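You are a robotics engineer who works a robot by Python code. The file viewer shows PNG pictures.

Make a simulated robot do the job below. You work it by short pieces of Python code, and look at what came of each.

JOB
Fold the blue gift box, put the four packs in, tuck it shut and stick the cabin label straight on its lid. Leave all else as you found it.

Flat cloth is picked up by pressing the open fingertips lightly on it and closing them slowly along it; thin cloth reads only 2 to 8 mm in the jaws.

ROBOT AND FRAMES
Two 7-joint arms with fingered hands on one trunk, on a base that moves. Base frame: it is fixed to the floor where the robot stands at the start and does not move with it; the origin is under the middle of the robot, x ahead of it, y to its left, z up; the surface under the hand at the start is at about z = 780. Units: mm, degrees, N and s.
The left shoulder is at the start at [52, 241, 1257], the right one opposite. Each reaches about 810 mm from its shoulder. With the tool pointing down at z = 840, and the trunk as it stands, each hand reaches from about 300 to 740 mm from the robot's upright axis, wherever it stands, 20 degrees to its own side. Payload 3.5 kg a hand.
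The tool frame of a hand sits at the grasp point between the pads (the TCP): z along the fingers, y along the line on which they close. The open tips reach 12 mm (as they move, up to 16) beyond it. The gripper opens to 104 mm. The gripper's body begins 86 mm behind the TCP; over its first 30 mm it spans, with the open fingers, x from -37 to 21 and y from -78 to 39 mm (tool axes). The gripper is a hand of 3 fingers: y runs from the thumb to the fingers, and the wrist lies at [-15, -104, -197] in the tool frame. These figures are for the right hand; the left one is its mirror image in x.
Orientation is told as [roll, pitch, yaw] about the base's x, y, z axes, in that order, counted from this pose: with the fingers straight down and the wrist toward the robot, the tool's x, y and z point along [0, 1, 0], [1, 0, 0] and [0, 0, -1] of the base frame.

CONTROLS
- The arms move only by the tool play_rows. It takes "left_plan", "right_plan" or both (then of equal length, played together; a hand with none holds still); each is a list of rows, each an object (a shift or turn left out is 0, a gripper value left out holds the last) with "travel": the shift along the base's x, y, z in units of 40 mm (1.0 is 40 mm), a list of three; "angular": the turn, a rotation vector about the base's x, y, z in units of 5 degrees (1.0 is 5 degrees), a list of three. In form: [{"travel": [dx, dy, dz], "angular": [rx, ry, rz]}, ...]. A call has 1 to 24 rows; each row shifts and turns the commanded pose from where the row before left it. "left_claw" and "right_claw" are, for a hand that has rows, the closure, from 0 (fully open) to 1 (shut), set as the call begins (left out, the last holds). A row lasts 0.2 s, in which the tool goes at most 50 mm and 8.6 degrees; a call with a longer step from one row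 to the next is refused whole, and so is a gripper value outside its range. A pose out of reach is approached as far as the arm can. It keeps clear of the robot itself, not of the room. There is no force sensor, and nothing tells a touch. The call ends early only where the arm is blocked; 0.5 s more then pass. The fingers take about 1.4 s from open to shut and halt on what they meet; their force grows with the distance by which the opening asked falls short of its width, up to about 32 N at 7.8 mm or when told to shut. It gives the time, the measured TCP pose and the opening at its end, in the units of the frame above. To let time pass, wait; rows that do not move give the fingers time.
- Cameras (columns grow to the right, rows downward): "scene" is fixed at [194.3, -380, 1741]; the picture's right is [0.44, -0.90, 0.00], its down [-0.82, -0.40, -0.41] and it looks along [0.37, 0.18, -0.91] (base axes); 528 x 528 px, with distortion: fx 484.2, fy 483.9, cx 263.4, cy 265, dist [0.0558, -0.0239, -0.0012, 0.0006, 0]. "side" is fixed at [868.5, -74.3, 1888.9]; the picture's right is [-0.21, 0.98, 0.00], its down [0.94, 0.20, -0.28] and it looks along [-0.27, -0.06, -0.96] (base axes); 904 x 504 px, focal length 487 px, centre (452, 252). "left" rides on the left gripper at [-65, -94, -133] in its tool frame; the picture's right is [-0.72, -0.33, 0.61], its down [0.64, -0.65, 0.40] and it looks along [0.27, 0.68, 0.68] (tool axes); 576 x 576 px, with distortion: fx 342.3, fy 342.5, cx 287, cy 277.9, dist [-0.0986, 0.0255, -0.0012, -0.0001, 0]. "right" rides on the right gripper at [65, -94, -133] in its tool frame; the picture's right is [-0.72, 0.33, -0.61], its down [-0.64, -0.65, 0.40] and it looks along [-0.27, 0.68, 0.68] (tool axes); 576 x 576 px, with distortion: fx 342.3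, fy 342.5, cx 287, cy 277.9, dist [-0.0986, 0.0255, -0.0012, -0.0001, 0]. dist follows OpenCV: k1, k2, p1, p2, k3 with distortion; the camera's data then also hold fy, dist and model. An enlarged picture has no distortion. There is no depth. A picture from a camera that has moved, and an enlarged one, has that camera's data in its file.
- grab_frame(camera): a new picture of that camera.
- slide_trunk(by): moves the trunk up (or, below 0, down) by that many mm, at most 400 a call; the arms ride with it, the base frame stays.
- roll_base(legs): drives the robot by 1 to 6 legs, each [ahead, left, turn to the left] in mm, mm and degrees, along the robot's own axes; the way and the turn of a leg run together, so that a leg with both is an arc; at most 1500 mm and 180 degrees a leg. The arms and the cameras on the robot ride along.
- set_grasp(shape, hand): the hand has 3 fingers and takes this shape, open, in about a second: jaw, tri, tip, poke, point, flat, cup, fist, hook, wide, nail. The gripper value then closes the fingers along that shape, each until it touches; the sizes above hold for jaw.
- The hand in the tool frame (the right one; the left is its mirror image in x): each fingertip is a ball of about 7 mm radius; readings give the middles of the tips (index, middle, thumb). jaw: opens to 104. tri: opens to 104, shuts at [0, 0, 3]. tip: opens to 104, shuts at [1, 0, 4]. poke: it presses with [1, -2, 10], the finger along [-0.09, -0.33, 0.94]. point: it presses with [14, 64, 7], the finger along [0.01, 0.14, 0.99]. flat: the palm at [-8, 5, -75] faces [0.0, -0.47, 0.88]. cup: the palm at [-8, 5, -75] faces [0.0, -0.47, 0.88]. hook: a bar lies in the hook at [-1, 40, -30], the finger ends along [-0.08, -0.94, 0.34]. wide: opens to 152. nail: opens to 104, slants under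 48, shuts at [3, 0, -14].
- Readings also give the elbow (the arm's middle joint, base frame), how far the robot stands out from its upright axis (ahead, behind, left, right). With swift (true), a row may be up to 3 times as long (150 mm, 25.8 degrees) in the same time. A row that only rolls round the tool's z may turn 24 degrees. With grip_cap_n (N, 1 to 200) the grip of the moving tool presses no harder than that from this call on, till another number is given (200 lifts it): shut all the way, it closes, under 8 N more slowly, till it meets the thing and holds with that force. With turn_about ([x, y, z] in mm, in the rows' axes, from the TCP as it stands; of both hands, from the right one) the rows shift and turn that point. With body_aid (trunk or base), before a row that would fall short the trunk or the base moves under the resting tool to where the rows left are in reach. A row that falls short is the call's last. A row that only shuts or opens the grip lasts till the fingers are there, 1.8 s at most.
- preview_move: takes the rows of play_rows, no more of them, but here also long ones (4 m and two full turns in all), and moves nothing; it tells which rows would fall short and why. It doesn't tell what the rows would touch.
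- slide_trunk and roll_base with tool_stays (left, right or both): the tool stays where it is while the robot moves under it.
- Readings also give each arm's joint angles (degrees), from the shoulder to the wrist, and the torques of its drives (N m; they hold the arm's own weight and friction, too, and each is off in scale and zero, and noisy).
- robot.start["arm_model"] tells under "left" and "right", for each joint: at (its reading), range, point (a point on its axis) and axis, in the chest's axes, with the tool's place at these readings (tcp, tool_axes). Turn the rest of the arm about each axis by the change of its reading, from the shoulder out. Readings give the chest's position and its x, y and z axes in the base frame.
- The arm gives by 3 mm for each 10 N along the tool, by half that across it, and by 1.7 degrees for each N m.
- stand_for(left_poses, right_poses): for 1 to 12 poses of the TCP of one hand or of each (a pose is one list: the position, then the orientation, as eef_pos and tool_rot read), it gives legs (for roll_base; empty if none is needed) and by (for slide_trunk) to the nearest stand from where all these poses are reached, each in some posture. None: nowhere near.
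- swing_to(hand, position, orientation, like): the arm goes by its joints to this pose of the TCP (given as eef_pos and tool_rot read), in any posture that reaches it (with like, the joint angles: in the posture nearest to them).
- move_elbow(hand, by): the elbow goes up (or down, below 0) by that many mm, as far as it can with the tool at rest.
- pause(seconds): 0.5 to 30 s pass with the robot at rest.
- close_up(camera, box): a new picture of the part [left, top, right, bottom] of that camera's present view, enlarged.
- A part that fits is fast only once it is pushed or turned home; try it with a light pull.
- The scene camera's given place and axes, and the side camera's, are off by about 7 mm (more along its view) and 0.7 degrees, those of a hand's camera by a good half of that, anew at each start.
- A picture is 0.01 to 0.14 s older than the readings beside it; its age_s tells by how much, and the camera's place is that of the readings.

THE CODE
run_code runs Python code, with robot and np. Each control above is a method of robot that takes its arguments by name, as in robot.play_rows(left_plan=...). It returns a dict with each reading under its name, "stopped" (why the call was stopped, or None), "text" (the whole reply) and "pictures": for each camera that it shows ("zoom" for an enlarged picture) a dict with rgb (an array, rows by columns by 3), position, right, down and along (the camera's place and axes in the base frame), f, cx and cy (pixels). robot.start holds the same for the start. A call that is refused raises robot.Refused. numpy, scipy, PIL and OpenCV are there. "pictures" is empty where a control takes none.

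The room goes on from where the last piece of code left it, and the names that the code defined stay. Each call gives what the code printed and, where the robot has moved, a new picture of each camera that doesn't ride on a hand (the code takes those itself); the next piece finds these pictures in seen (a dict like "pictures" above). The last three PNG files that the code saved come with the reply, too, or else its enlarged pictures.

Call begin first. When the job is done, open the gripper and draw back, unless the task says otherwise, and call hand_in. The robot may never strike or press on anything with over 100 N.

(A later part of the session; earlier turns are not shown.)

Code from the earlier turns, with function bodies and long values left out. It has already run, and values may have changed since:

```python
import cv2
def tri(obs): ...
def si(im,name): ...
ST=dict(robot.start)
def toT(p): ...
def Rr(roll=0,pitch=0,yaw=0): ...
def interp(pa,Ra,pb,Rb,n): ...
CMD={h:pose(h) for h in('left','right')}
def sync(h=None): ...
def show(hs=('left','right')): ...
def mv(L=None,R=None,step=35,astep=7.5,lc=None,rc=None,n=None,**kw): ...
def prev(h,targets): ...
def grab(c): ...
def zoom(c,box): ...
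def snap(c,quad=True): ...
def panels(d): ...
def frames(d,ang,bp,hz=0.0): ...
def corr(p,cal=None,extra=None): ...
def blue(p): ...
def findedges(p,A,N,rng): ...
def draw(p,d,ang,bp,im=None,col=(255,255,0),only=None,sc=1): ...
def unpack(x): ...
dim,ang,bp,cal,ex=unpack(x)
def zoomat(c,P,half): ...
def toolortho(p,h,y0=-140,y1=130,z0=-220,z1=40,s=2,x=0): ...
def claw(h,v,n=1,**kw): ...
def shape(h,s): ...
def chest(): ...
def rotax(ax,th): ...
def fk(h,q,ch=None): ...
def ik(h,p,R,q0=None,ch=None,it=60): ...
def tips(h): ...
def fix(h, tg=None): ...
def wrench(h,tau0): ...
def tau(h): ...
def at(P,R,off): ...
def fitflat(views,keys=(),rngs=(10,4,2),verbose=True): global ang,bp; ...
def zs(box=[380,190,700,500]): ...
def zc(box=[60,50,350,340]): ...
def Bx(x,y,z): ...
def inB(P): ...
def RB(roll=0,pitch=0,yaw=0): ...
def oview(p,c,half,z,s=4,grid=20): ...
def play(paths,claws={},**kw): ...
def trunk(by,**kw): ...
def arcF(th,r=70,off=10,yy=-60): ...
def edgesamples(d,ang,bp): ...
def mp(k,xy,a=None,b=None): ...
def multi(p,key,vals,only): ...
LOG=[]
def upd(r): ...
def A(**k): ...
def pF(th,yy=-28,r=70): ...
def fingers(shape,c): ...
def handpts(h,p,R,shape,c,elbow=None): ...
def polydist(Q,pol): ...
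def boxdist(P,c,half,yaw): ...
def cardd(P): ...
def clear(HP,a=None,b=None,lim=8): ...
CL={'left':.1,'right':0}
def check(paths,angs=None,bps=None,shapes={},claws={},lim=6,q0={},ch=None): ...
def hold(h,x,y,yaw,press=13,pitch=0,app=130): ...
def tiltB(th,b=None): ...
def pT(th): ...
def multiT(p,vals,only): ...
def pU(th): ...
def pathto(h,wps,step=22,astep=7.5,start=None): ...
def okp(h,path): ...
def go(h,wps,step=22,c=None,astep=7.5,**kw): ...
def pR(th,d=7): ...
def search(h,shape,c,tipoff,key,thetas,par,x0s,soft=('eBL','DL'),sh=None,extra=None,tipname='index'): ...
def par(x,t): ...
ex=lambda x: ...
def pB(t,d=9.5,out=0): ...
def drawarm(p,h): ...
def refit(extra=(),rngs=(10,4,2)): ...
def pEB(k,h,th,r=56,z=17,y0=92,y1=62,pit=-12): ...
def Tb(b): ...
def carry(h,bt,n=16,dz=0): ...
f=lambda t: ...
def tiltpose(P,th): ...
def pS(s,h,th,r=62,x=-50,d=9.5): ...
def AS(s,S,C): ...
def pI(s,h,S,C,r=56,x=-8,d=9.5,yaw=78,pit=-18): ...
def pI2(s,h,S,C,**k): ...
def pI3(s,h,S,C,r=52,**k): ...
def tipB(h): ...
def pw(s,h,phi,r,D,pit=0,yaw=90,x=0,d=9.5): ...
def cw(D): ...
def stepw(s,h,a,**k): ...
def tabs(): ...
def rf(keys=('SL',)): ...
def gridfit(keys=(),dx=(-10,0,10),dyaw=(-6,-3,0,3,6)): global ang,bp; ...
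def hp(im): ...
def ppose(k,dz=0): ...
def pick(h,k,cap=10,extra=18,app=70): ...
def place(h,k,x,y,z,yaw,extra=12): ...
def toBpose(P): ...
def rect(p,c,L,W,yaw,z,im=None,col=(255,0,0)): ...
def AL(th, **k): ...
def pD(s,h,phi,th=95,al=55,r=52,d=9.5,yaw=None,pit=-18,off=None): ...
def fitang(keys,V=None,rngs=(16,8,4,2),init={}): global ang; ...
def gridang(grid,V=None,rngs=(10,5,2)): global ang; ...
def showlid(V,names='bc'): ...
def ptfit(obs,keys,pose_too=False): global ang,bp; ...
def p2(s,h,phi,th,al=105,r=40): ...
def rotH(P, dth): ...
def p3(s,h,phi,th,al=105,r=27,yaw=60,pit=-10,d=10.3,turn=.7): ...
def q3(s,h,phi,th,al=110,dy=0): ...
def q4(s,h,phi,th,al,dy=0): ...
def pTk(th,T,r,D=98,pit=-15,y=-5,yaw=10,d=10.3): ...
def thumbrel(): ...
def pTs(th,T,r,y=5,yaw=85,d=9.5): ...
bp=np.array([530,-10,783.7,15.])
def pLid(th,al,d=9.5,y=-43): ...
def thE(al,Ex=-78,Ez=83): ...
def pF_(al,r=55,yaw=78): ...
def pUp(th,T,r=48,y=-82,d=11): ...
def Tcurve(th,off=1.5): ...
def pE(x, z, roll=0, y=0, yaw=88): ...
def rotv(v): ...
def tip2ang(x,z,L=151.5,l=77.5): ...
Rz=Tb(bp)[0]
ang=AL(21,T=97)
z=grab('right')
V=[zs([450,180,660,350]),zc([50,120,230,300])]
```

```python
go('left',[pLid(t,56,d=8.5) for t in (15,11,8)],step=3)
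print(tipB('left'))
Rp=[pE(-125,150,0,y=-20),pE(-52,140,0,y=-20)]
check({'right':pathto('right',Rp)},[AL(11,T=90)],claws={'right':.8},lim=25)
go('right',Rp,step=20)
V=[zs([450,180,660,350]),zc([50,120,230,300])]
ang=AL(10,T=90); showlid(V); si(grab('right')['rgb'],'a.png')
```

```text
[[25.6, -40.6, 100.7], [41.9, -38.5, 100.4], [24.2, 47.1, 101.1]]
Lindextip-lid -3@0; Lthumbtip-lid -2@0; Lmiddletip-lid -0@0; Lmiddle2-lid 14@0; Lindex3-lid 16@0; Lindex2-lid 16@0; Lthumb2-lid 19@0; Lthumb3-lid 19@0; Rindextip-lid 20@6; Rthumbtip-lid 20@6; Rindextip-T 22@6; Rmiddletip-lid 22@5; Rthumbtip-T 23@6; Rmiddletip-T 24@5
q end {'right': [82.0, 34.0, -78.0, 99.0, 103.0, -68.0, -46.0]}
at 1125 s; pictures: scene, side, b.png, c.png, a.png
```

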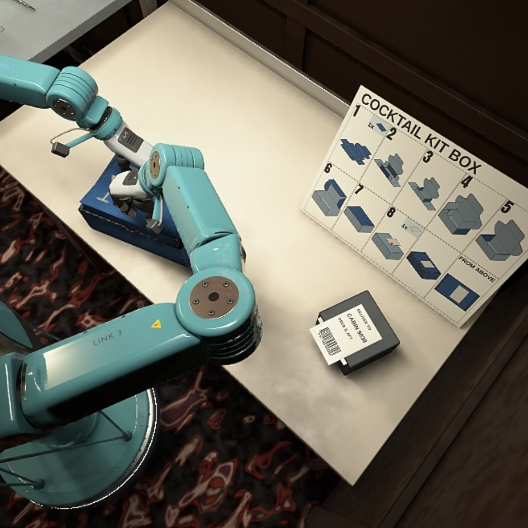

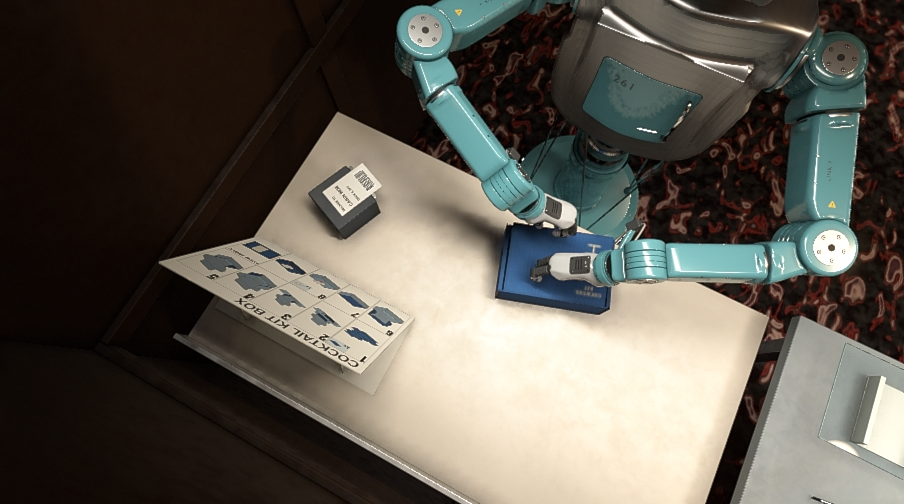

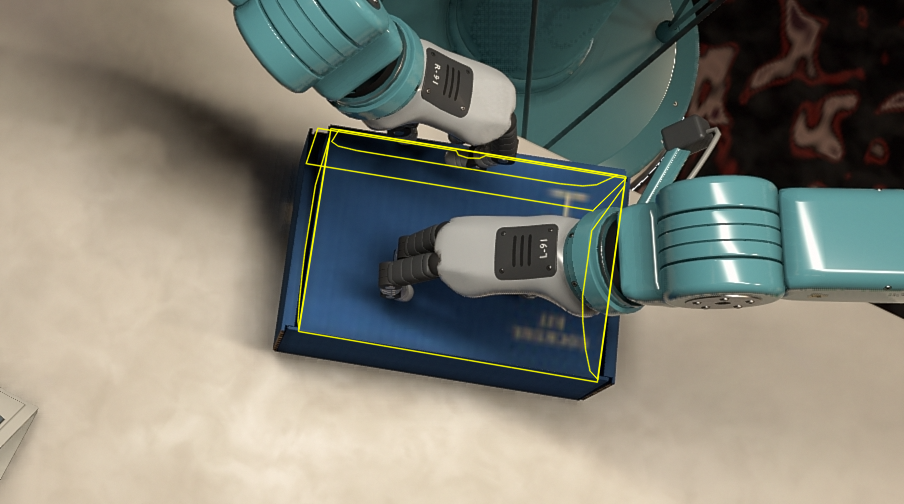

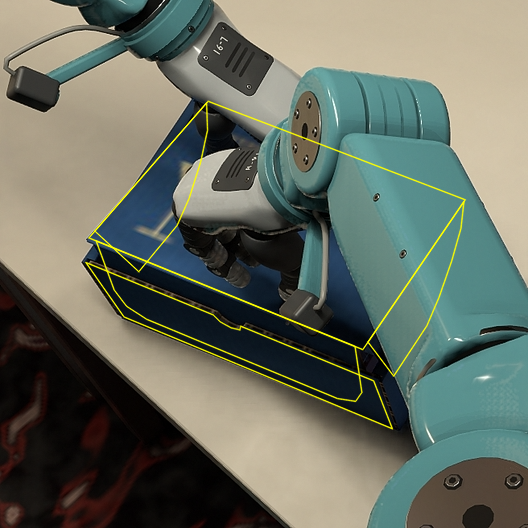

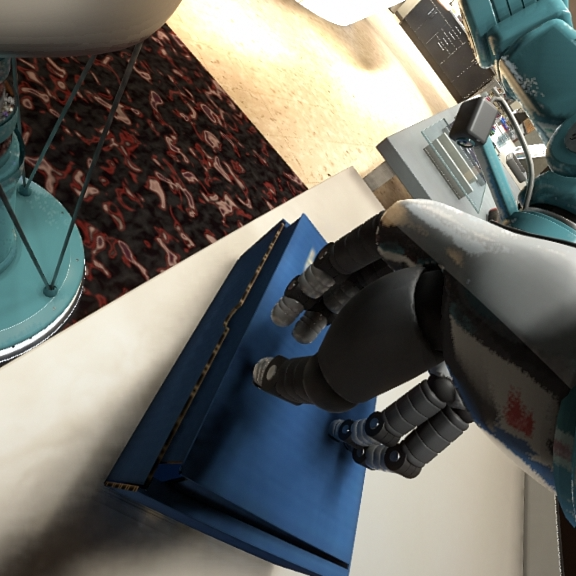

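```python
go('right',[pE(-47,116,0,y=0)],step=12)
t0=ST['right_joint torques']
go('right',[pE(-47,100,0,y=0)],step=4)
go('left',[(CMD['left'][0]+[0,0,30],None),(CMD['left'][0]+Rz@[40,90,110],None)],step=25)
for zz in (95,92,89):
    go('right',[pE(-47,zz,0,y=0)],step=2)
    print(zz,tipB('right'),wrench('right',t0).round(1))
V=[zs([450,180,660,350]),zc([50,120,230,300])]
ang=AL(0,T=90); showlid(V); si(zoomat('right',Bx(-70,-60,82),80)['rgb'],'a.png')
```

```text
95 [[-62.2, -1.5, 94.8], [-45.2, -0.8, 94.7], [-57.2, -35.5, 95.8]] [-0.7 -0.8  2. ]
92 [[-62.2, -0.9, 93.0], [-45.2, -0.2, 92.9], [-57.2, -34.9, 94.0]] [-0.2 -0.5  1.9]
89 [[-61.8, -1.3, 88.2], [-44.8, -0.6, 88.1], [-56.6, -37.3, 89.3]] [-0.1 -0.7  0. ]
at 1132 s; pictures: scene, side, b.png, c.png, a.png
```

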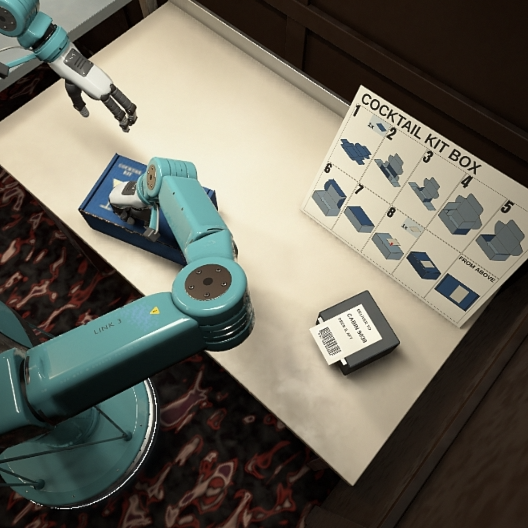

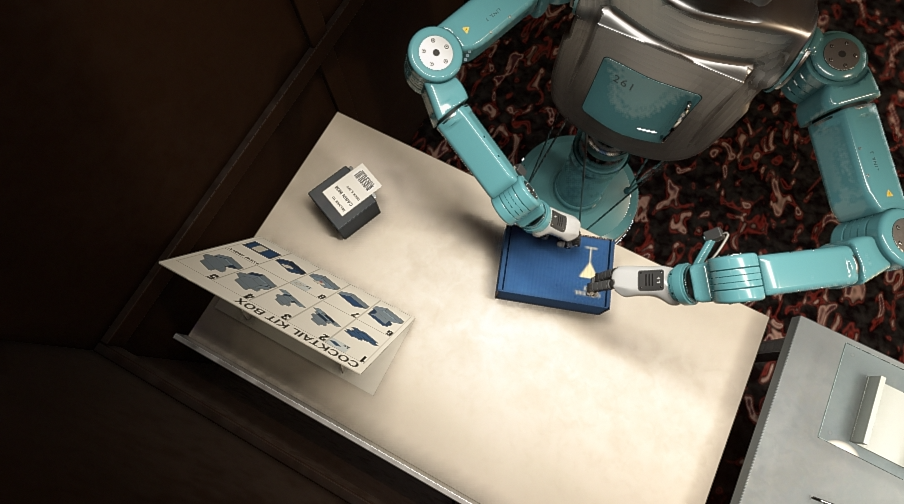

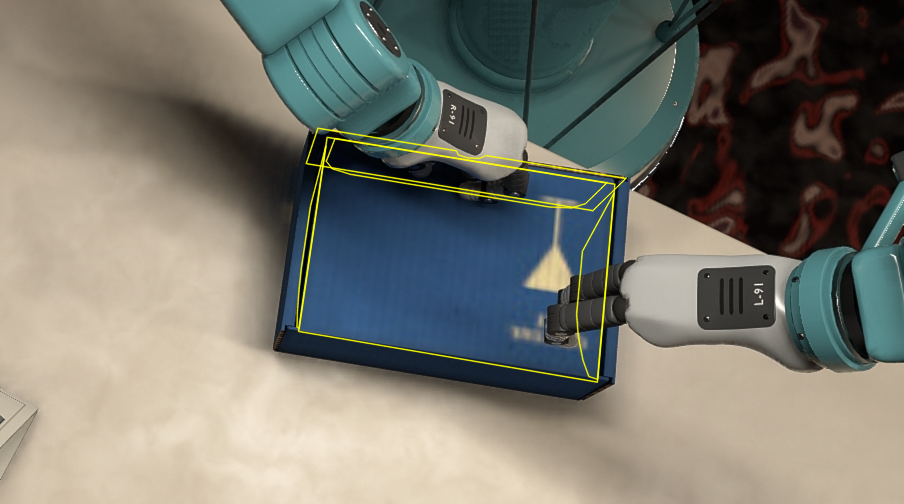

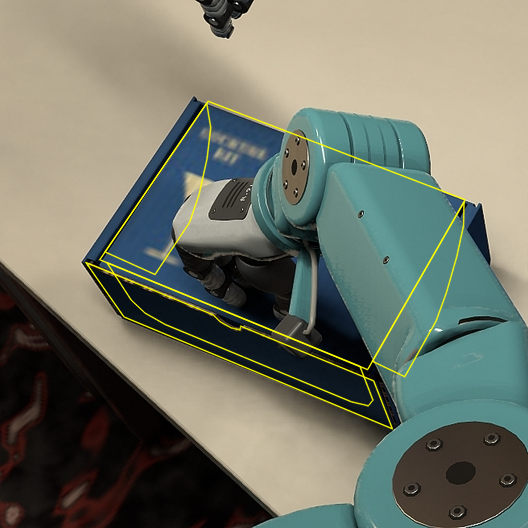

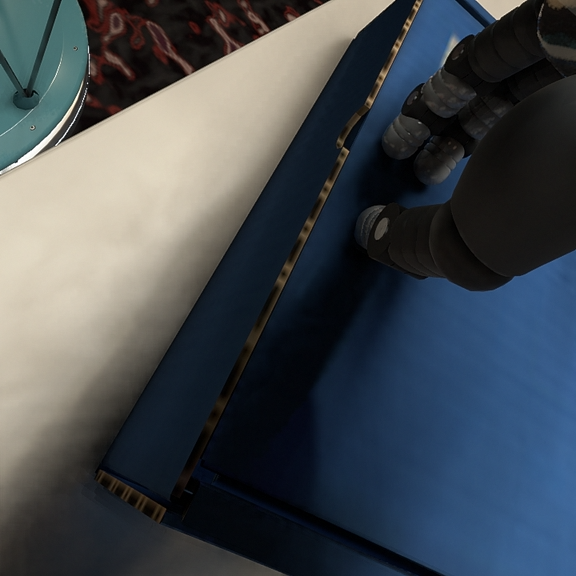

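```python
go('right',[pE(-47,100,0,y=0)],step=4)
go('right',[pE(-47,150,0,y=0),pE(-110,150,0,y=-170)],step=25)
upd(robot.pause(seconds=3))
V=[zs([450,180,660,350]),zc([50,120,230,300])]
si(V[0]['rgb'],'b.png'); si(V[1]['rgb'],'c.png'); si(zoomat('right',Bx(-70,-40,82),130)['rgb'],'a.png')
```

```text
at 1138 s; pictures: scene, side, b.png, c.png, a.png
```

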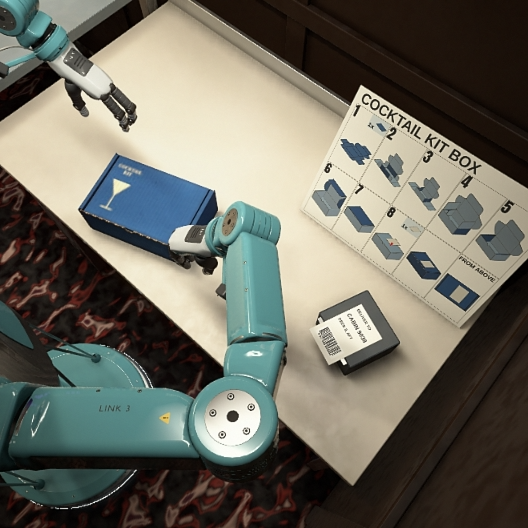

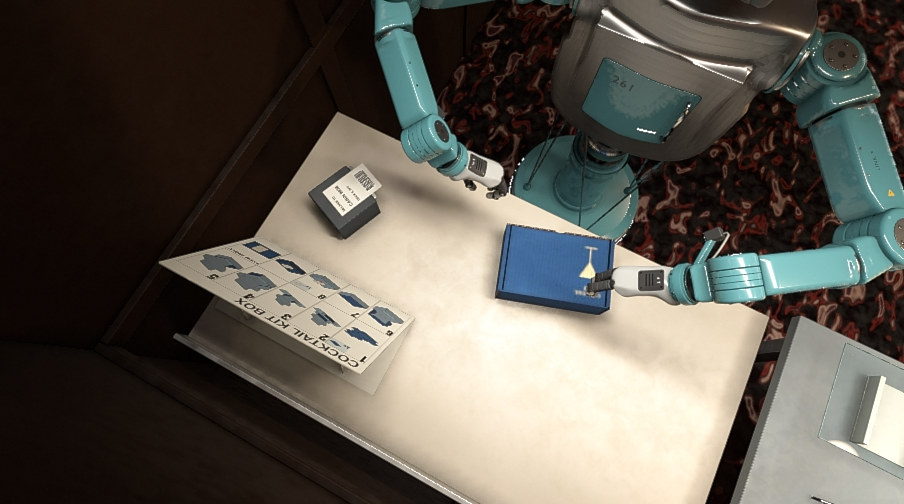

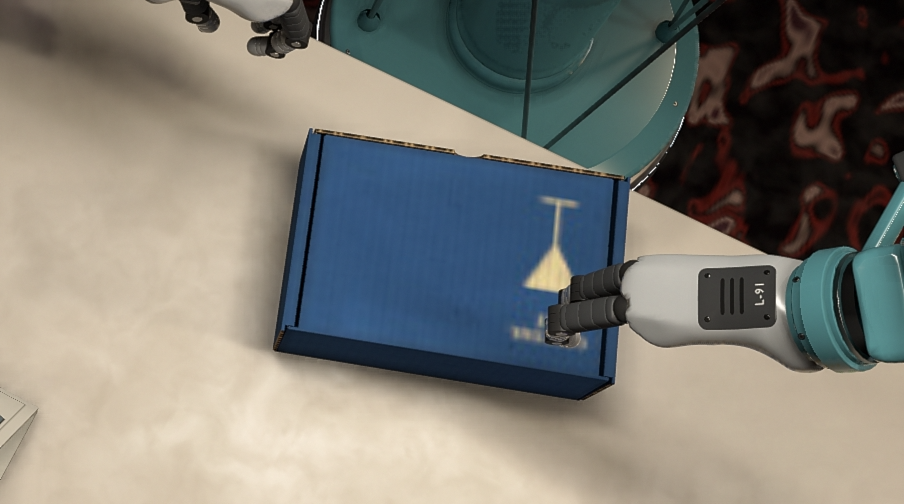

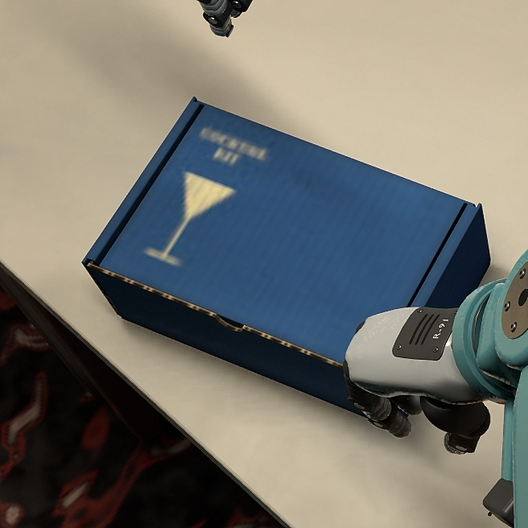

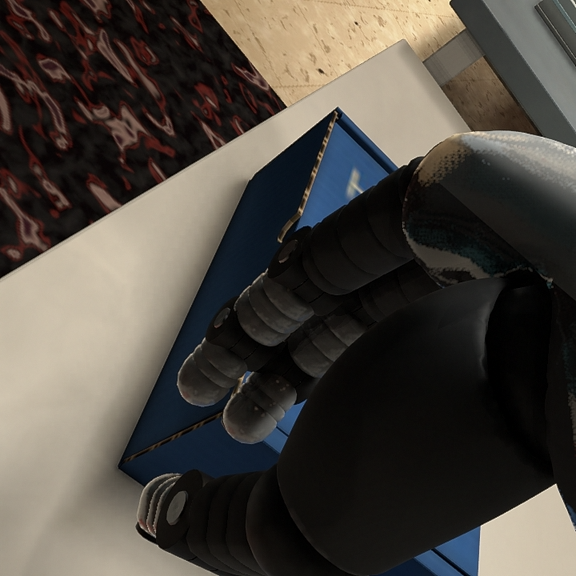

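```python
si(zc([395,230,495,330])['rgb'],'a.png')
si(zc([365,200,465,300])['rgb'],'b.png')
si(zc([300,280,410,390])['rgb'],'c.png')
```

```text
at 1138 s; pictures: a.png, b.png, c.png
```

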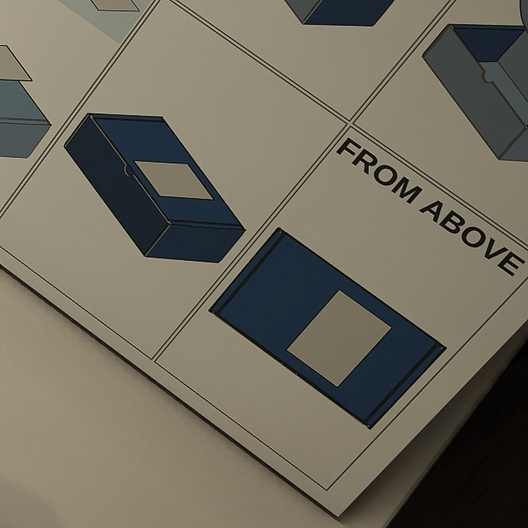

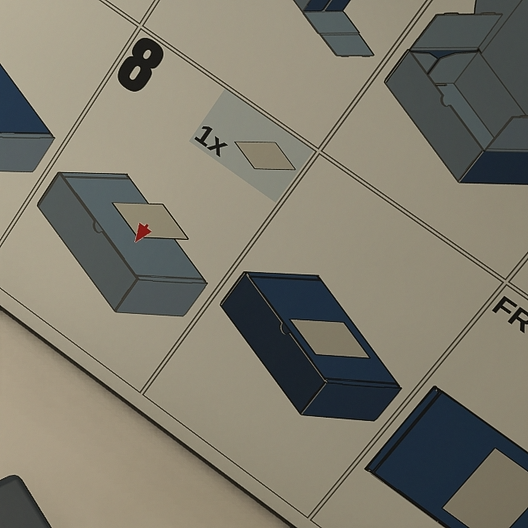

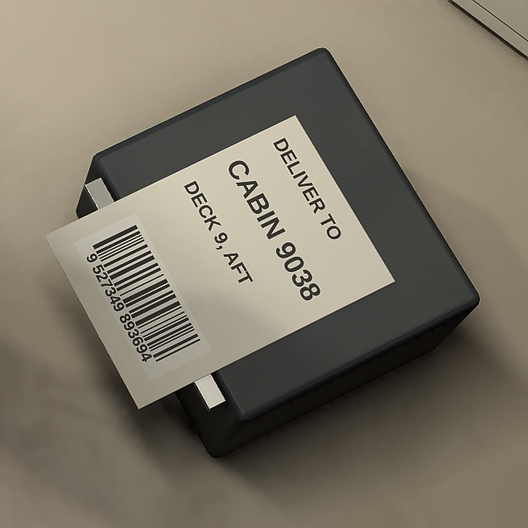

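```python
Hh=cv2.getPerspectiveTransform(np.float32([(280,228),(446,348),(370,428),(209,310)]),np.float32([(80,120),(80,-120),(-80,-120),(-80,120)]))
q=cv2.perspectiveTransform(np.float32([[(340,290),(391,327),(339,386),(287,349)]]),Hh)[0]; print(q.round(1),q.mean(0))
c1=zc([300,280,410,390]); s1=zs([285,150,405,250]); si(s1['rgb'],'a.png'); si(c1['rgb'],'b.png'); print(s1['rgb'].shape)
si(oview(V[0],Bx(0,0,83),150,Bx(0,0,83)[2],s=3),'c.png')
```

```text
[[ 58.2  17.8]
 [ 58.2 -56.1]
 [-56.7 -58.5]
 [-58.   17.7]] [  0.4369154 -19.757854 ]
(504, 904, 3)
at 1138 s; pictures: a.png, b.png, c.png
```

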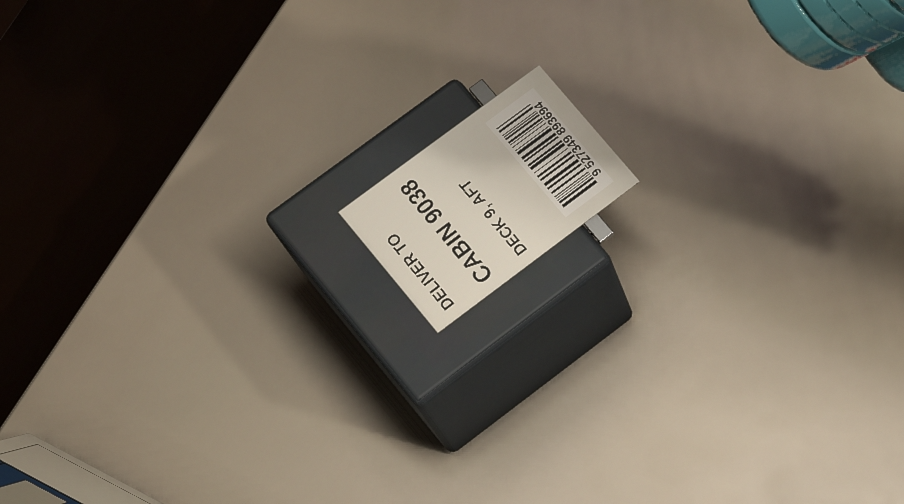

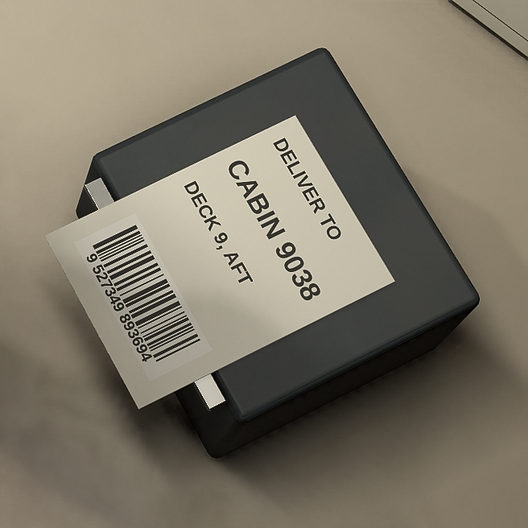

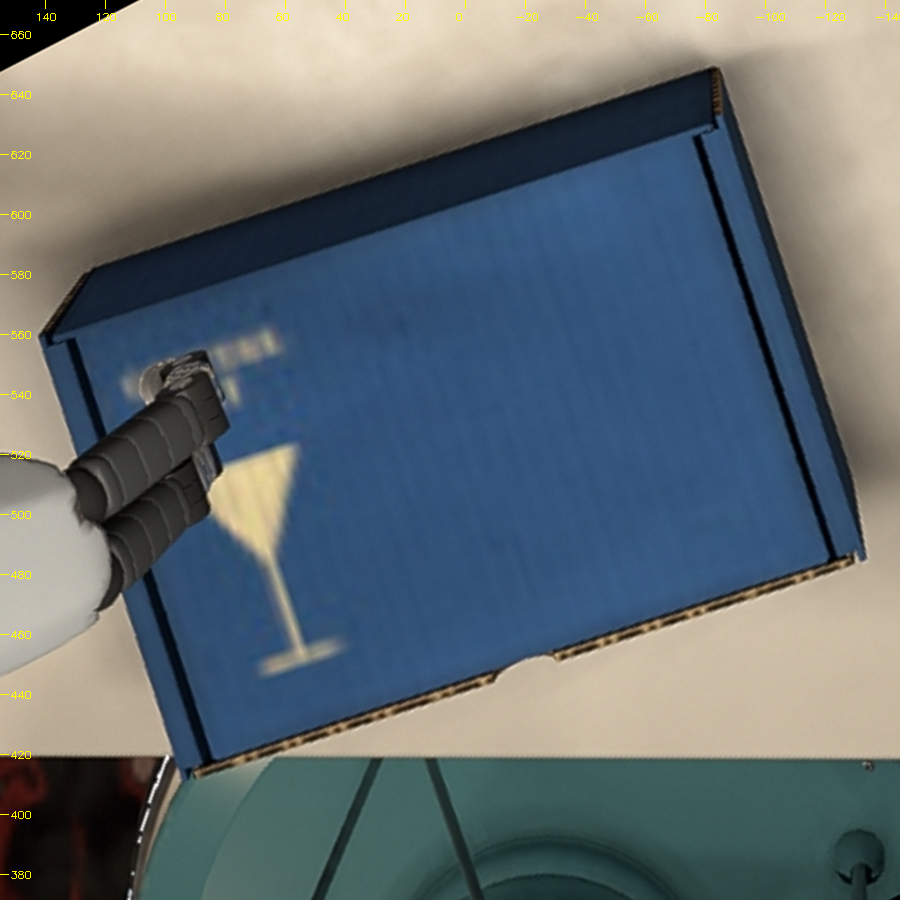

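```python
pts={'NR':((540,66),(138,409)),'NL':((639,182),(47,234)),'FL':((437,332),(297,115)),'FR':((338,212),(394,282)),'mL':((614,233),(84,184)),'mR':((481,78),(208,409)),'mLi':((603,241),(101,179)),'mRi':((470,87),(225,402))}
LP={}
for k,(a,b) in pts.items():
    X,e=tri([(corr(s1),a),(corr(c1),b)]); LP[k]=X; print(k,X.round(1),np.round(e,1))
u=(LP['FL']+LP['FR']-LP['NL']-LP['NR'])/2; print(u,np.linalg.norm(u),np.degrees(np.arctan2(u[1],u[0]))); v=(LP['FL']-LP['FR']+LP['NL']-LP['NR'])/2; print(v,np.linalg.norm(v),np.degrees(np.arctan2(v[1],v[0]))-90)
u/=np.linalg.norm(u); N0=(LP['NL']+LP['NR'])/2; print(N0,[(k,round((LP[k]-N0)@u,1)) for k in('mL','mR','mLi','mRi')])
G=(N0+u*8,Rr(0,-63,-22.7)); Pl=(Bx(-49,-20,101),RB(0,-63,0))
print(prev('right',[G]));print(prev('right',[Pl]))
print(robot.stand_for(right_poses=[toBpose(G),toBpose((G[0]-u*50,G[1])),toBpose(Pl),toBpose((Pl[0]-Rz@[50,0,0],Pl[1]))],left_poses=[toBpose((Bx(40,-20,90),RB(0,0,-86)))])['text'])
show(); print(chest())
```

```text
NR [ 502.2 -497.7  855.1] [0.5 0.5]
NL [ 532.3 -427.9  856.5] [0.7 0.7]
FL [ 637.  -472.1  856.8] [0.7 0.7]
FR [ 607.4 -542.1  855.6] [0.3 0.3]
mL [ 558.6 -426.   854.9] [0.5 0.5]
mR [ 520.  -518.1  855.8] [0. 0.]
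mLi [ 564.5 -429.2  854.3] [1.1 1.1]
mRi [ 526.3 -521.   855.2] [0.5 0.5]
[104.92476624 -44.31651989   0.40085454] 113.90048810443453 -22.897480712087134
[29.8986941  69.85972286  1.3550655 ] 76.00098018858449 -23.170046301584918
[ 517.26964552 -462.80032965  855.78839081] [('mL', np.float64(23.8)), ('mR', np.float64(24.0)), ('mLi', np.float64(30.4)), ('mRi', np.float64(30.9))]
every row is in reach
right fingertips at the last pose, as now bent (base frame): [[459.0, -371.0, 869.0], [449.0, -384.0, 870.0], [442.0, -365.0, 837.0]]
every row is in reach
right fingertips at the last pose, as now bent (base frame): [[528.0, 72.0, 898.0], [529.0, 55.0, 899.0], [511.0, 65.0, 866.0]]
legs: []
by: 0.0
left p [556.5 115.3 999.5] rpy [  0.    0.2 -68.7] err [-1.   3.5  2.5] open 73.8 q [90.4, 42.1, -74.6, 97.7, 94.4, -64.8, -15.5] el [ 349.  424. 1146.]
right p [ 463.4 -209.4  937.2] rpy [ 1.000e-01 -3.000e-01  1.056e+02] err [ 0.9  0.9 -0.7] open 20.6 q [105.4, 57.4, -106.8, 103.1, 127.3, -63.3, -72.9] el [ 292. -483. 1190.]
(array([8.77528855e+01, 5.30183586e-01, 1.17880000e+03]), array([[ 9.88580495e-01, -8.36216291e-04,  1.50610269e-01],
       [ 7.90391691e-04,  9.99956254e-01,  8.36564198e-05],
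       [-1.50600000e-01,  0.00000000e+00,  9.88600000e-01]]))
at 1138 s; pictures: scene, side
```

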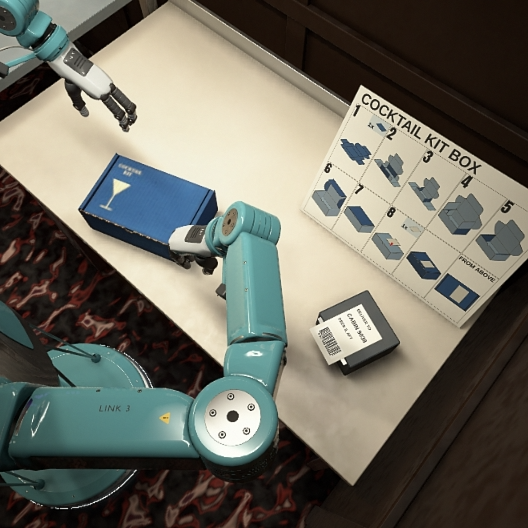

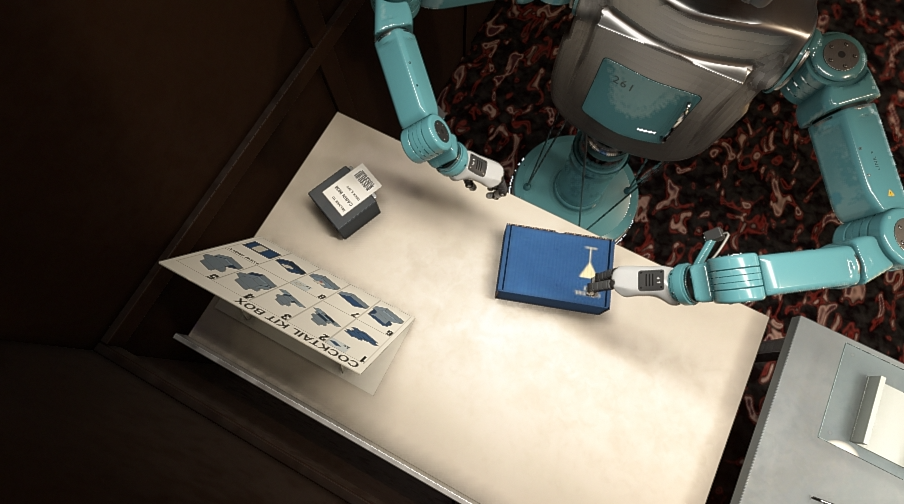

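```python
LY=-23.0; uL=np.array([np.cos(np.radians(LY)),np.sin(np.radians(LY)),0]); vL=np.array([-uL[1],uL[0],0])
RG=Rr(0,-63,LY)
wps=[(np.array([450,-260,980.]),Rr(0,-15,60)),(np.array([450,-340,970.]),Rr(0,-40,15)),(N0-uL*55+[0,0,70],Rr(0,-58,LY)),(N0-uL*45+[0,0,5],RG)]
path=pathto('right',wps,step=25)
q=np.array(ST['right_joint angles'])
for i,(p,R) in enumerate(path):
    q,ep,er,_=ik('right',p,R,q,None,it=30)
    if i%3==0 or i==len(path)-1: print(i,fk('right',q)[2][3].round(0),round(ep),q.round(0))
print(okp('right',path))
```

```text
0 [ 270. -495. 1166.] 0 [ 96.  63. -94. 106. 122. -64. -66.]
3 [ 208. -525. 1151.] 0 [ 81.  76. -77. 115. 118. -55. -52.]
6 [ 147. -540. 1168.] 0 [ 74.  88. -71. 124. 115. -40. -39.]
9 [  84. -541. 1196.] 0 [ 69. 101. -79. 133. 109. -11. -32.]
12 [  98. -532. 1257.] 0 [ 26. 110. -59. 139. 114.  31. -34.]
15 [ 111. -540. 1219.] 0 [ 20. 103. -65. 139. 121.  58. -45.]
18 [ 124. -541. 1149.] 0 [ 19.  89. -68. 132. 123.  80. -51.]
21 [ 124. -525. 1074.] 0 [  9.  75. -59. 117. 115.  85. -50.]
22 [ 117. -514. 1048.] 0 [  5.  70. -54. 110. 111.  83. -49.]
True
at 1138 s; pictures: scene, side
```

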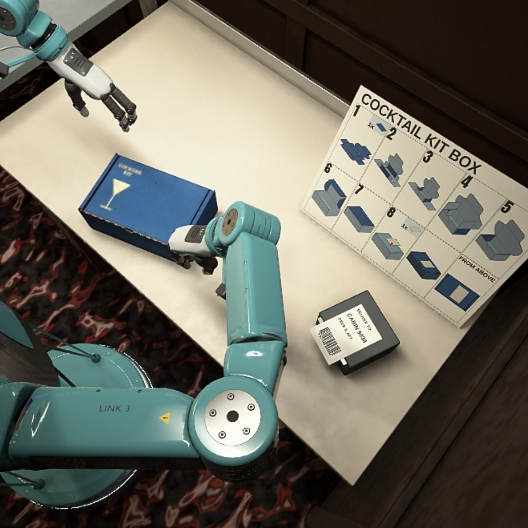

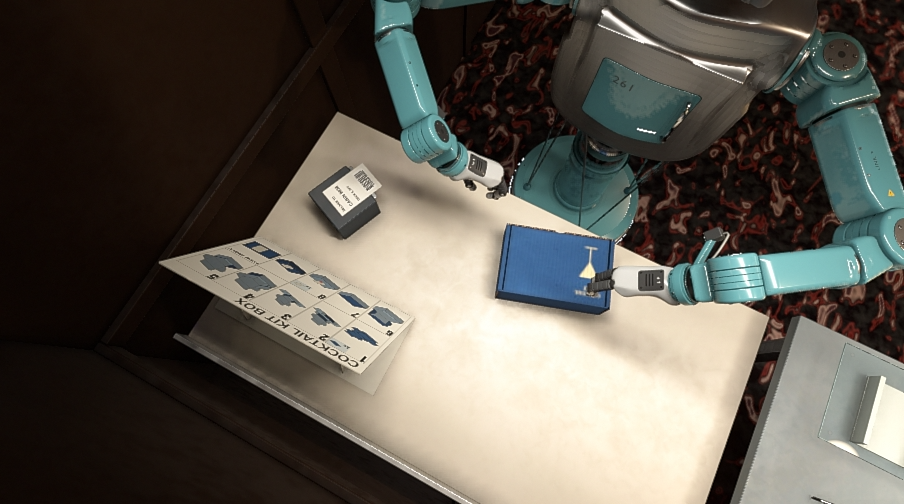

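```python
print(toT([0,0,0]),[k for k in ST.keys()])
print({k:ST[k] for k in ST if 'base' in k or 'stand' in k or 'out' in k})
print(sorted({tuple((l['ch'][0]/20).round()*20) for l in LOG})[:6])
print([j['range'] for j in robot.start['arm_model']['right']['joints']] if 'joints' in robot.start['arm_model']['right'] else robot.start['arm_model']['right'].keys())
c0=chest()
for dx,dz in((0,0),(-80,0),(-130,0),(-130,-60)):
    ch=(c0[0]+[dx,0,dz],c0[1]); q=np.array([5,50,-40,100,100,60,-50.])
    out=[]
    for P in[(N0-uL*45,RG),(N0+uL*8,RG),(N0-uL*20+[0,0,90],RG),Pl,(Pl[0]-Rz@[50,0,0],Pl[1])]:
        q,ep,er,_=ik('right',P[0],P[1],q,ch,it=80); out.append((round(ep),q.round(0).astype(int).tolist()))
    ql,ep,er,_=ik('left',Bx(50,-50,90),RB(0,0,-70),np.array(ST['left_joint angles']),ch,it=80)
    print(dx,dz,out,'L',round(ep),ql.round(0))
```

```text
[  -0.62577076 -225.23671639    0.        ] ['stopped', 'text', 'time_s', 'left_eef_pos', 'left_tool_rot', 'left_opening', 'left_shape', 'left_fingertips', 'left_joint angles', 'left_joint torques', 'left_elbow', 'right_eef_pos', 'right_tool_rot', 'right_opening', 'right_shape', 'right_fingertips', 'right_joint angles', 'right_joint torques', 'right_elbow', 'trunk travel left (down, up)', 'robot x, y, heading', 'stands out', 'chest position', 'chest axes', 'pictures', 'arm_model', "right joints allow a turn about the tool's z of", 'stopped in row 4 (right hand)', 'stopped in leg 1', "left joints allow a turn about the tool's z of", 'left hand out of reach, approached as far as the arm can', 'right hand out of reach, approached as far as the arm can', 'stopped in row 17 (left hand)']
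{'stands out': [567.0, 240.0, 493.0, 551.0], "right joints allow a turn about the tool's z of": [190.0, -140.0], "left joints allow a turn about the tool's z of": [140.0, -200.0], 'left hand out of reach, approached as far as the arm can': 'row 7 (row 7: joint 4 at its end (1 is at the shoulder); short by 8.0 mm and 1.0 degrees)', 'right hand out of reach, approached as far as the arm can': 'row 7 (row 7: joint 4 at its end (1 is at the shoulder); short by 6.0 mm and 1.0 degrees)'}
[(np.float64(20.0), np.float64(0.0), np.float64(1180.0)), (np.float64(20.0), np.float64(0.0), np.float64(1200.0)), (np.float64(80.0), np.float64(-0.0), np.float64(1180.0)), (np.float64(80.0), np.float64(-0.0), np.float64(1220.0)), (np.float64(80.0), np.float64(0.0), np.float64(1240.0)), (np.float64(100.0), np.float64(-0.0), np.float64(1160.0))]
dict_keys(['at', 'range', 'point', 'axis', 'slides', 'tcp', 'tool_axes'])
0 0 [(0, [-12, 61, -31, 109, 103, 71, -52]), (0, [-4, 57, -28, 101, 104, 62, -51]), (0, [-19, 72, -15, 123, 118, 70, -60]), (0, [10, 26, -57, 115, 93, 43, -84]), (0, [3, 31, -59, 121, 87, 46, -82])] L 0 [ 81.  18. -85.  83.  64. -52.  16.]
-80 0 [(0, [4, 53, -32, 99, 106, 60, -56]), (0, [12, 49, -31, 88, 104, 51, -54]), (0, [3, 58, -20, 111, 121, 55, -70]), (0, [20, 22, -54, 104, 99, 38, -81]), (0, [13, 27, -54, 112, 96, 41, -81])] L 0 [ 83.   6. -81.  53.  78. -50.  -9.]
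-130 0 [(0, [14, 48, -33, 90, 106, 54, -57]), (0, [23, 43, -33, 77, 102, 46, -53]), (0, [14, 51, -22, 101, 121, 47, -75]), (0, [26, 19, -52, 94, 99, 34, -76]), (0, [19, 24, -51, 104, 98, 36, -79])] L 13 [ 87. -16. -70.   4.  90. -51. -44.]
-130 -60 [(0, [12, 53, -29, 102, 117, 54, -68]), (0, [21, 48, -27, 89, 114, 45, -66]), (0, [17, 57, -20, 109, 135, 51, -84]), (0, [31, 22, -53, 105, 118, 38, -94]), (0, [25, 27, -54, 115, 117, 41, -95])] L 1 [ 92. -13. -70.  11.  88. -56. -36.]
at 1138 s; pictures: none, as the robot has not moved
```

```python
r=upd(robot.roll_base(legs=[[-60,0,0]],tool_stays='both')); sync(); print(r['stopped'],chest()[0].round(0))
go('right',wps[:2],step=25); show(['right'])
go('right',wps[2:3],step=25); show(['right'])
claw('right',.62,4); CL['right']=.62
go('right',wps[3:],step=15); show(['right'])
print([ (t-N0).round(1) for t in tips('right')])
rp=grab('right'); im=rect(rp,(N0+uL*57)[:2],113.9,76,LY,855.8); si(im,'a.png')
```

```text
None [2.900e+01 1.000e+00 1.179e+03]
right p [ 449.  -341.   970.1] rpy [  0.3 -39.9  14.8] err [-1.  -1.   0.1] open 20.6 q [132.7, 104.0, -147.6, 131.2, -17.8, -18.1, 89.9] el [  13. -537. 1129.]
right p [ 465.9 -441.4  926.5] rpy [  0.3 -57.9 -23. ] err [-0.7 -0.   0.7] open 20.6 q [92.2, 74.6, -138.3, 120.5, -44.3, -89.4, 133.8] el [ 146. -525. 1146.]
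right p [ 475.3 -445.6  862.5] rpy [ -0.1 -62.9 -22.7] err [-0.5 -0.3  1.7] open 37.7 q [66.2, 65.5, -120.0, 103.1, -50.9, -93.8, 140.8] el [ 167. -504. 1083.]
[array([-25.5,  16.3,  29.1]), array([-31.3,   1. ,  28.7]), array([-51.3,  21.5, -19.6])]
at 1148 s; pictures: scene, side, a.png
```

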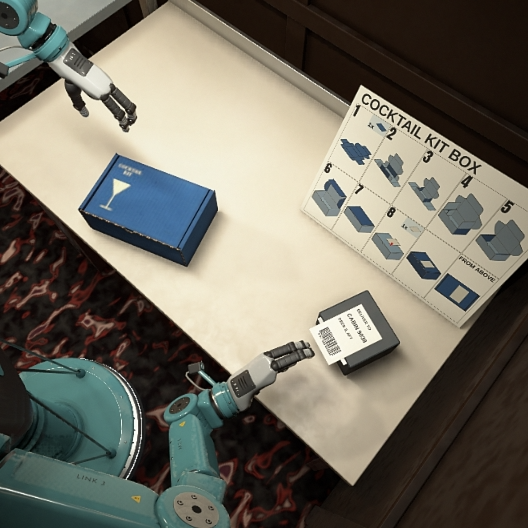

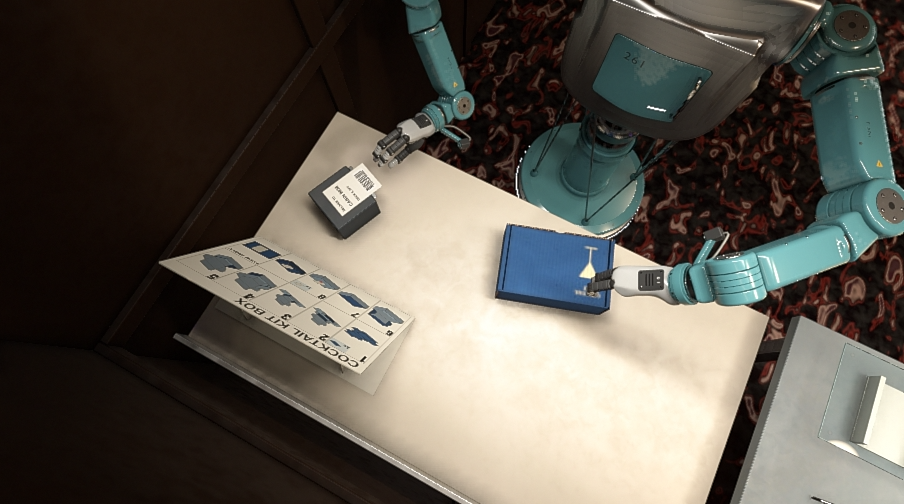

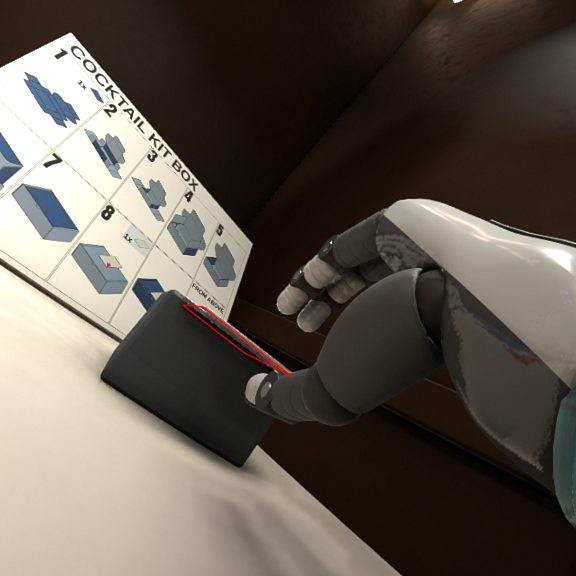

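```python
print(robot.start['arm_model']['right']['range'])
z=zoomat('right',N0+uL*10,50); si(z['rgb'],'a.png'); si(rect(z,(N0+uL*57)[:2],113.9,76,LY,855.8),'b.png')
G=(N0+uL*8,RG)
wp=[G,(N0+uL*8+[0,0,30],RG),(N0-uL*10+[0,0,90],RG),(np.array([500,-250,960.]),Rr(0,-60,0)),(Pl[0]+[0,0,60],Pl[1]),Pl,(Pl[0]-Rz@[50,0,0],Pl[1])]
pp=pathto('right',wp,step=40); print(len(pp),prev('right',pp[:24]))
```

```text
[[-66.0, 170.0], [-23.0, 147.0], [-147.0, 147.0], [2.0, 144.0], [-164.0, 164.0], [-115.0, 115.0], [-172.0, 172.0]]
21 every row is in reach
right fingertips at the last pose, as now bent (base frame): [[481.0, 71.0, 908.0], [482.0, 54.0, 908.0], [455.0, 63.0, 859.0]]
at 1148 s; pictures: scene, side, a.png, b.png
```

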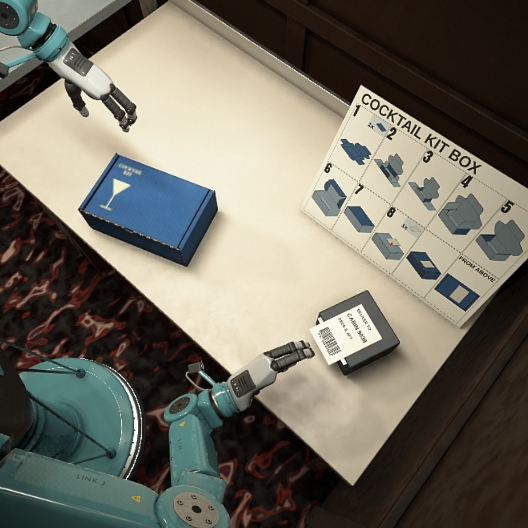

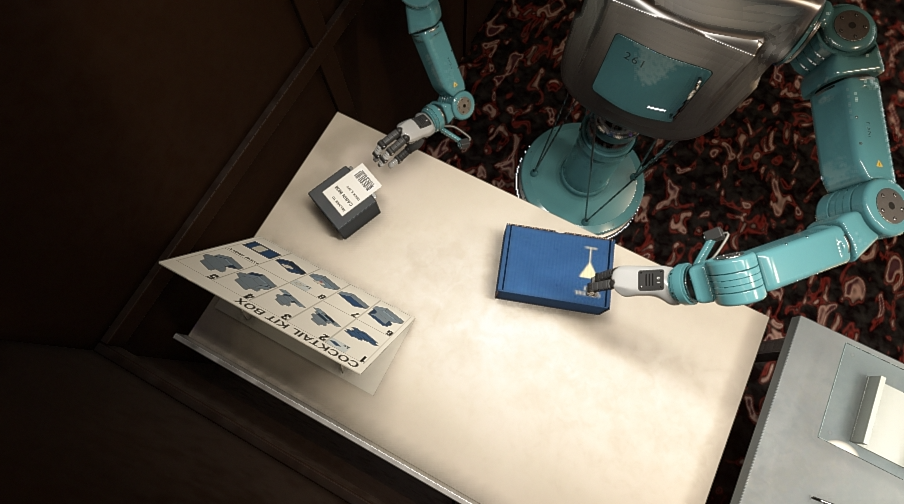

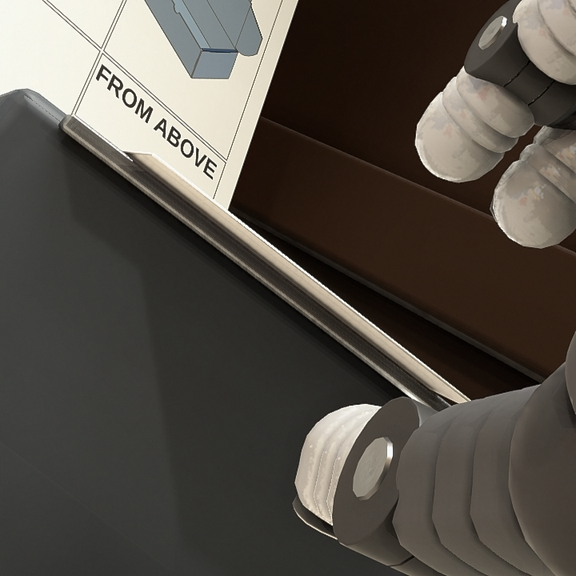

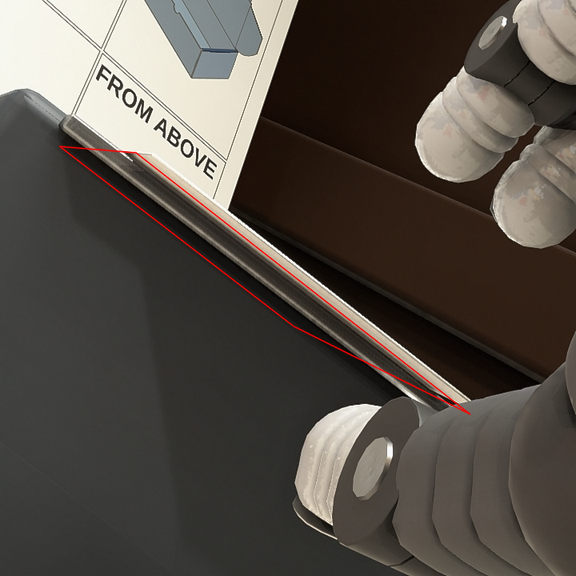

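```python
RG=Rr(0,-68,LY)
Gp=N0+uL*9+vL*1; Gp[2]=858.6
go('right',[(Gp-uL*40,RG),(Gp,RG)],step=8)
claw('right',.8,3); CL['right']=.8
show(['right']); print([np.array([(t-N0)@uL,(t-N0)@vL,t[2]]).round(1) for t in tips('right')])
z=zoomat('right',N0+uL*10,40); si(z['rgb'],'a.png')
si(zc([290,290,390,390])['rgb'],'b.png')
```

```text
right p [ 524.6 -465.3  860.5] rpy [ -0.3 -67.8 -22.5] err [-1.3  0.1  1.9] open 19.3 q [65.2, 59.3, -116.7, 88.0, -51.0, -90.0, 146.5] el [ 190. -484. 1072.]
[array([ 18.3,   7. , 874.9]), array([ 18.1, -10.9, 875.3]), array([  3.8,   1.1, 842.4])]
at 1151 s; pictures: scene, side, a.png, b.png
```

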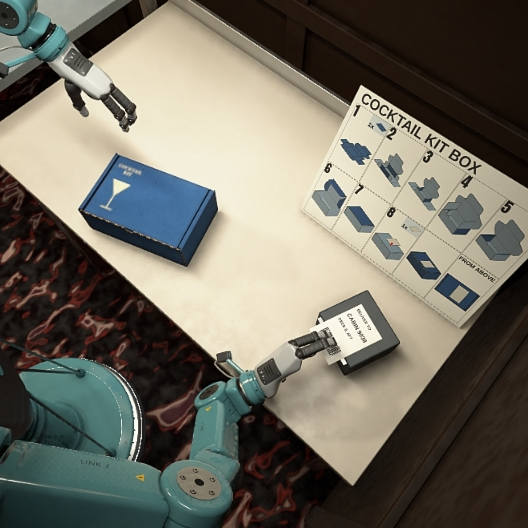

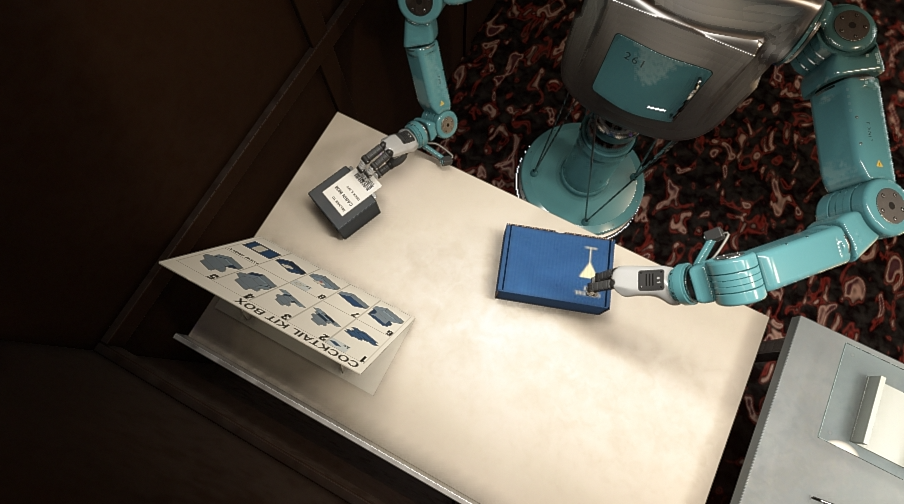

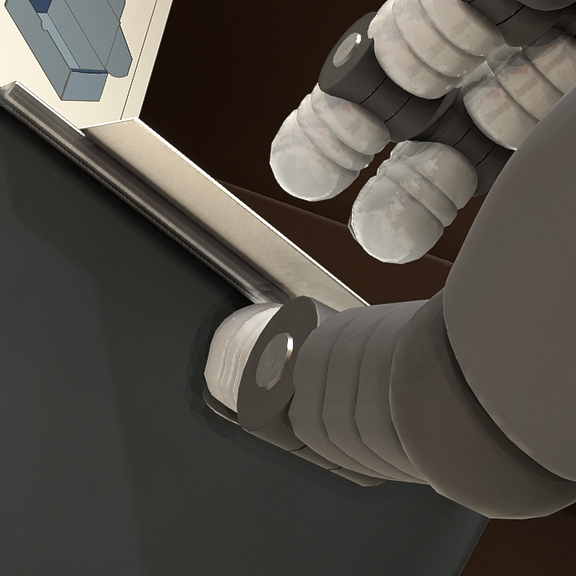

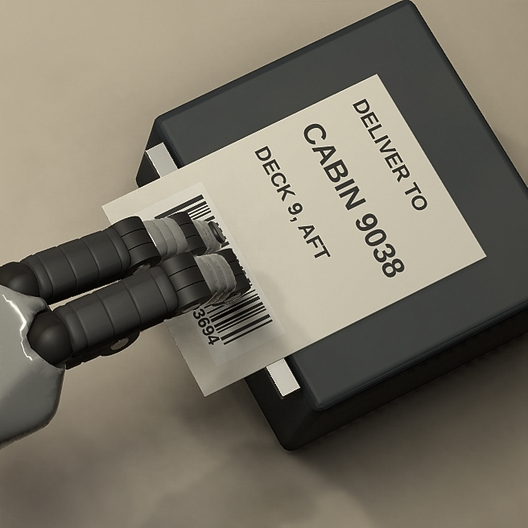

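```python
Gp2=Gp+uL*3.5+[0,0,-1.2]
go('right',[(Gp2,RG)],step=3)
claw('right',.88,3,grip_cap_n=14)
claw('right',1,5,grip_cap_n=14); CL['right']=1
show(['right']); print([np.array([(t-N0)@uL,(t-N0)@vL,t[2]]).round(1) for t in tips('right')])
z=zoomat('right',N0+uL*10,40); si(z['rgb'],'a.png')
si(zc([290,290,390,390])['rgb'],'b.png'); si(zs([300,150,420,250])['rgb'],'c.png')
```

```text
right p [ 529.  -466.7  858. ] rpy [ -0.2 -67.8 -22.5] err [-0.2  0.1  0.6] open 4.9 q [65.0, 58.8, -116.4, 86.7, -50.8, -89.5, 147.0] el [ 189. -486. 1066.]
[array([ 17.3,   8.3, 862.5]), array([ 17.9, -10.5, 864.3]), array([ 12. ,   1.7, 853.7])]
at 1155 s; pictures: scene, side, a.png, b.png, c.png
```

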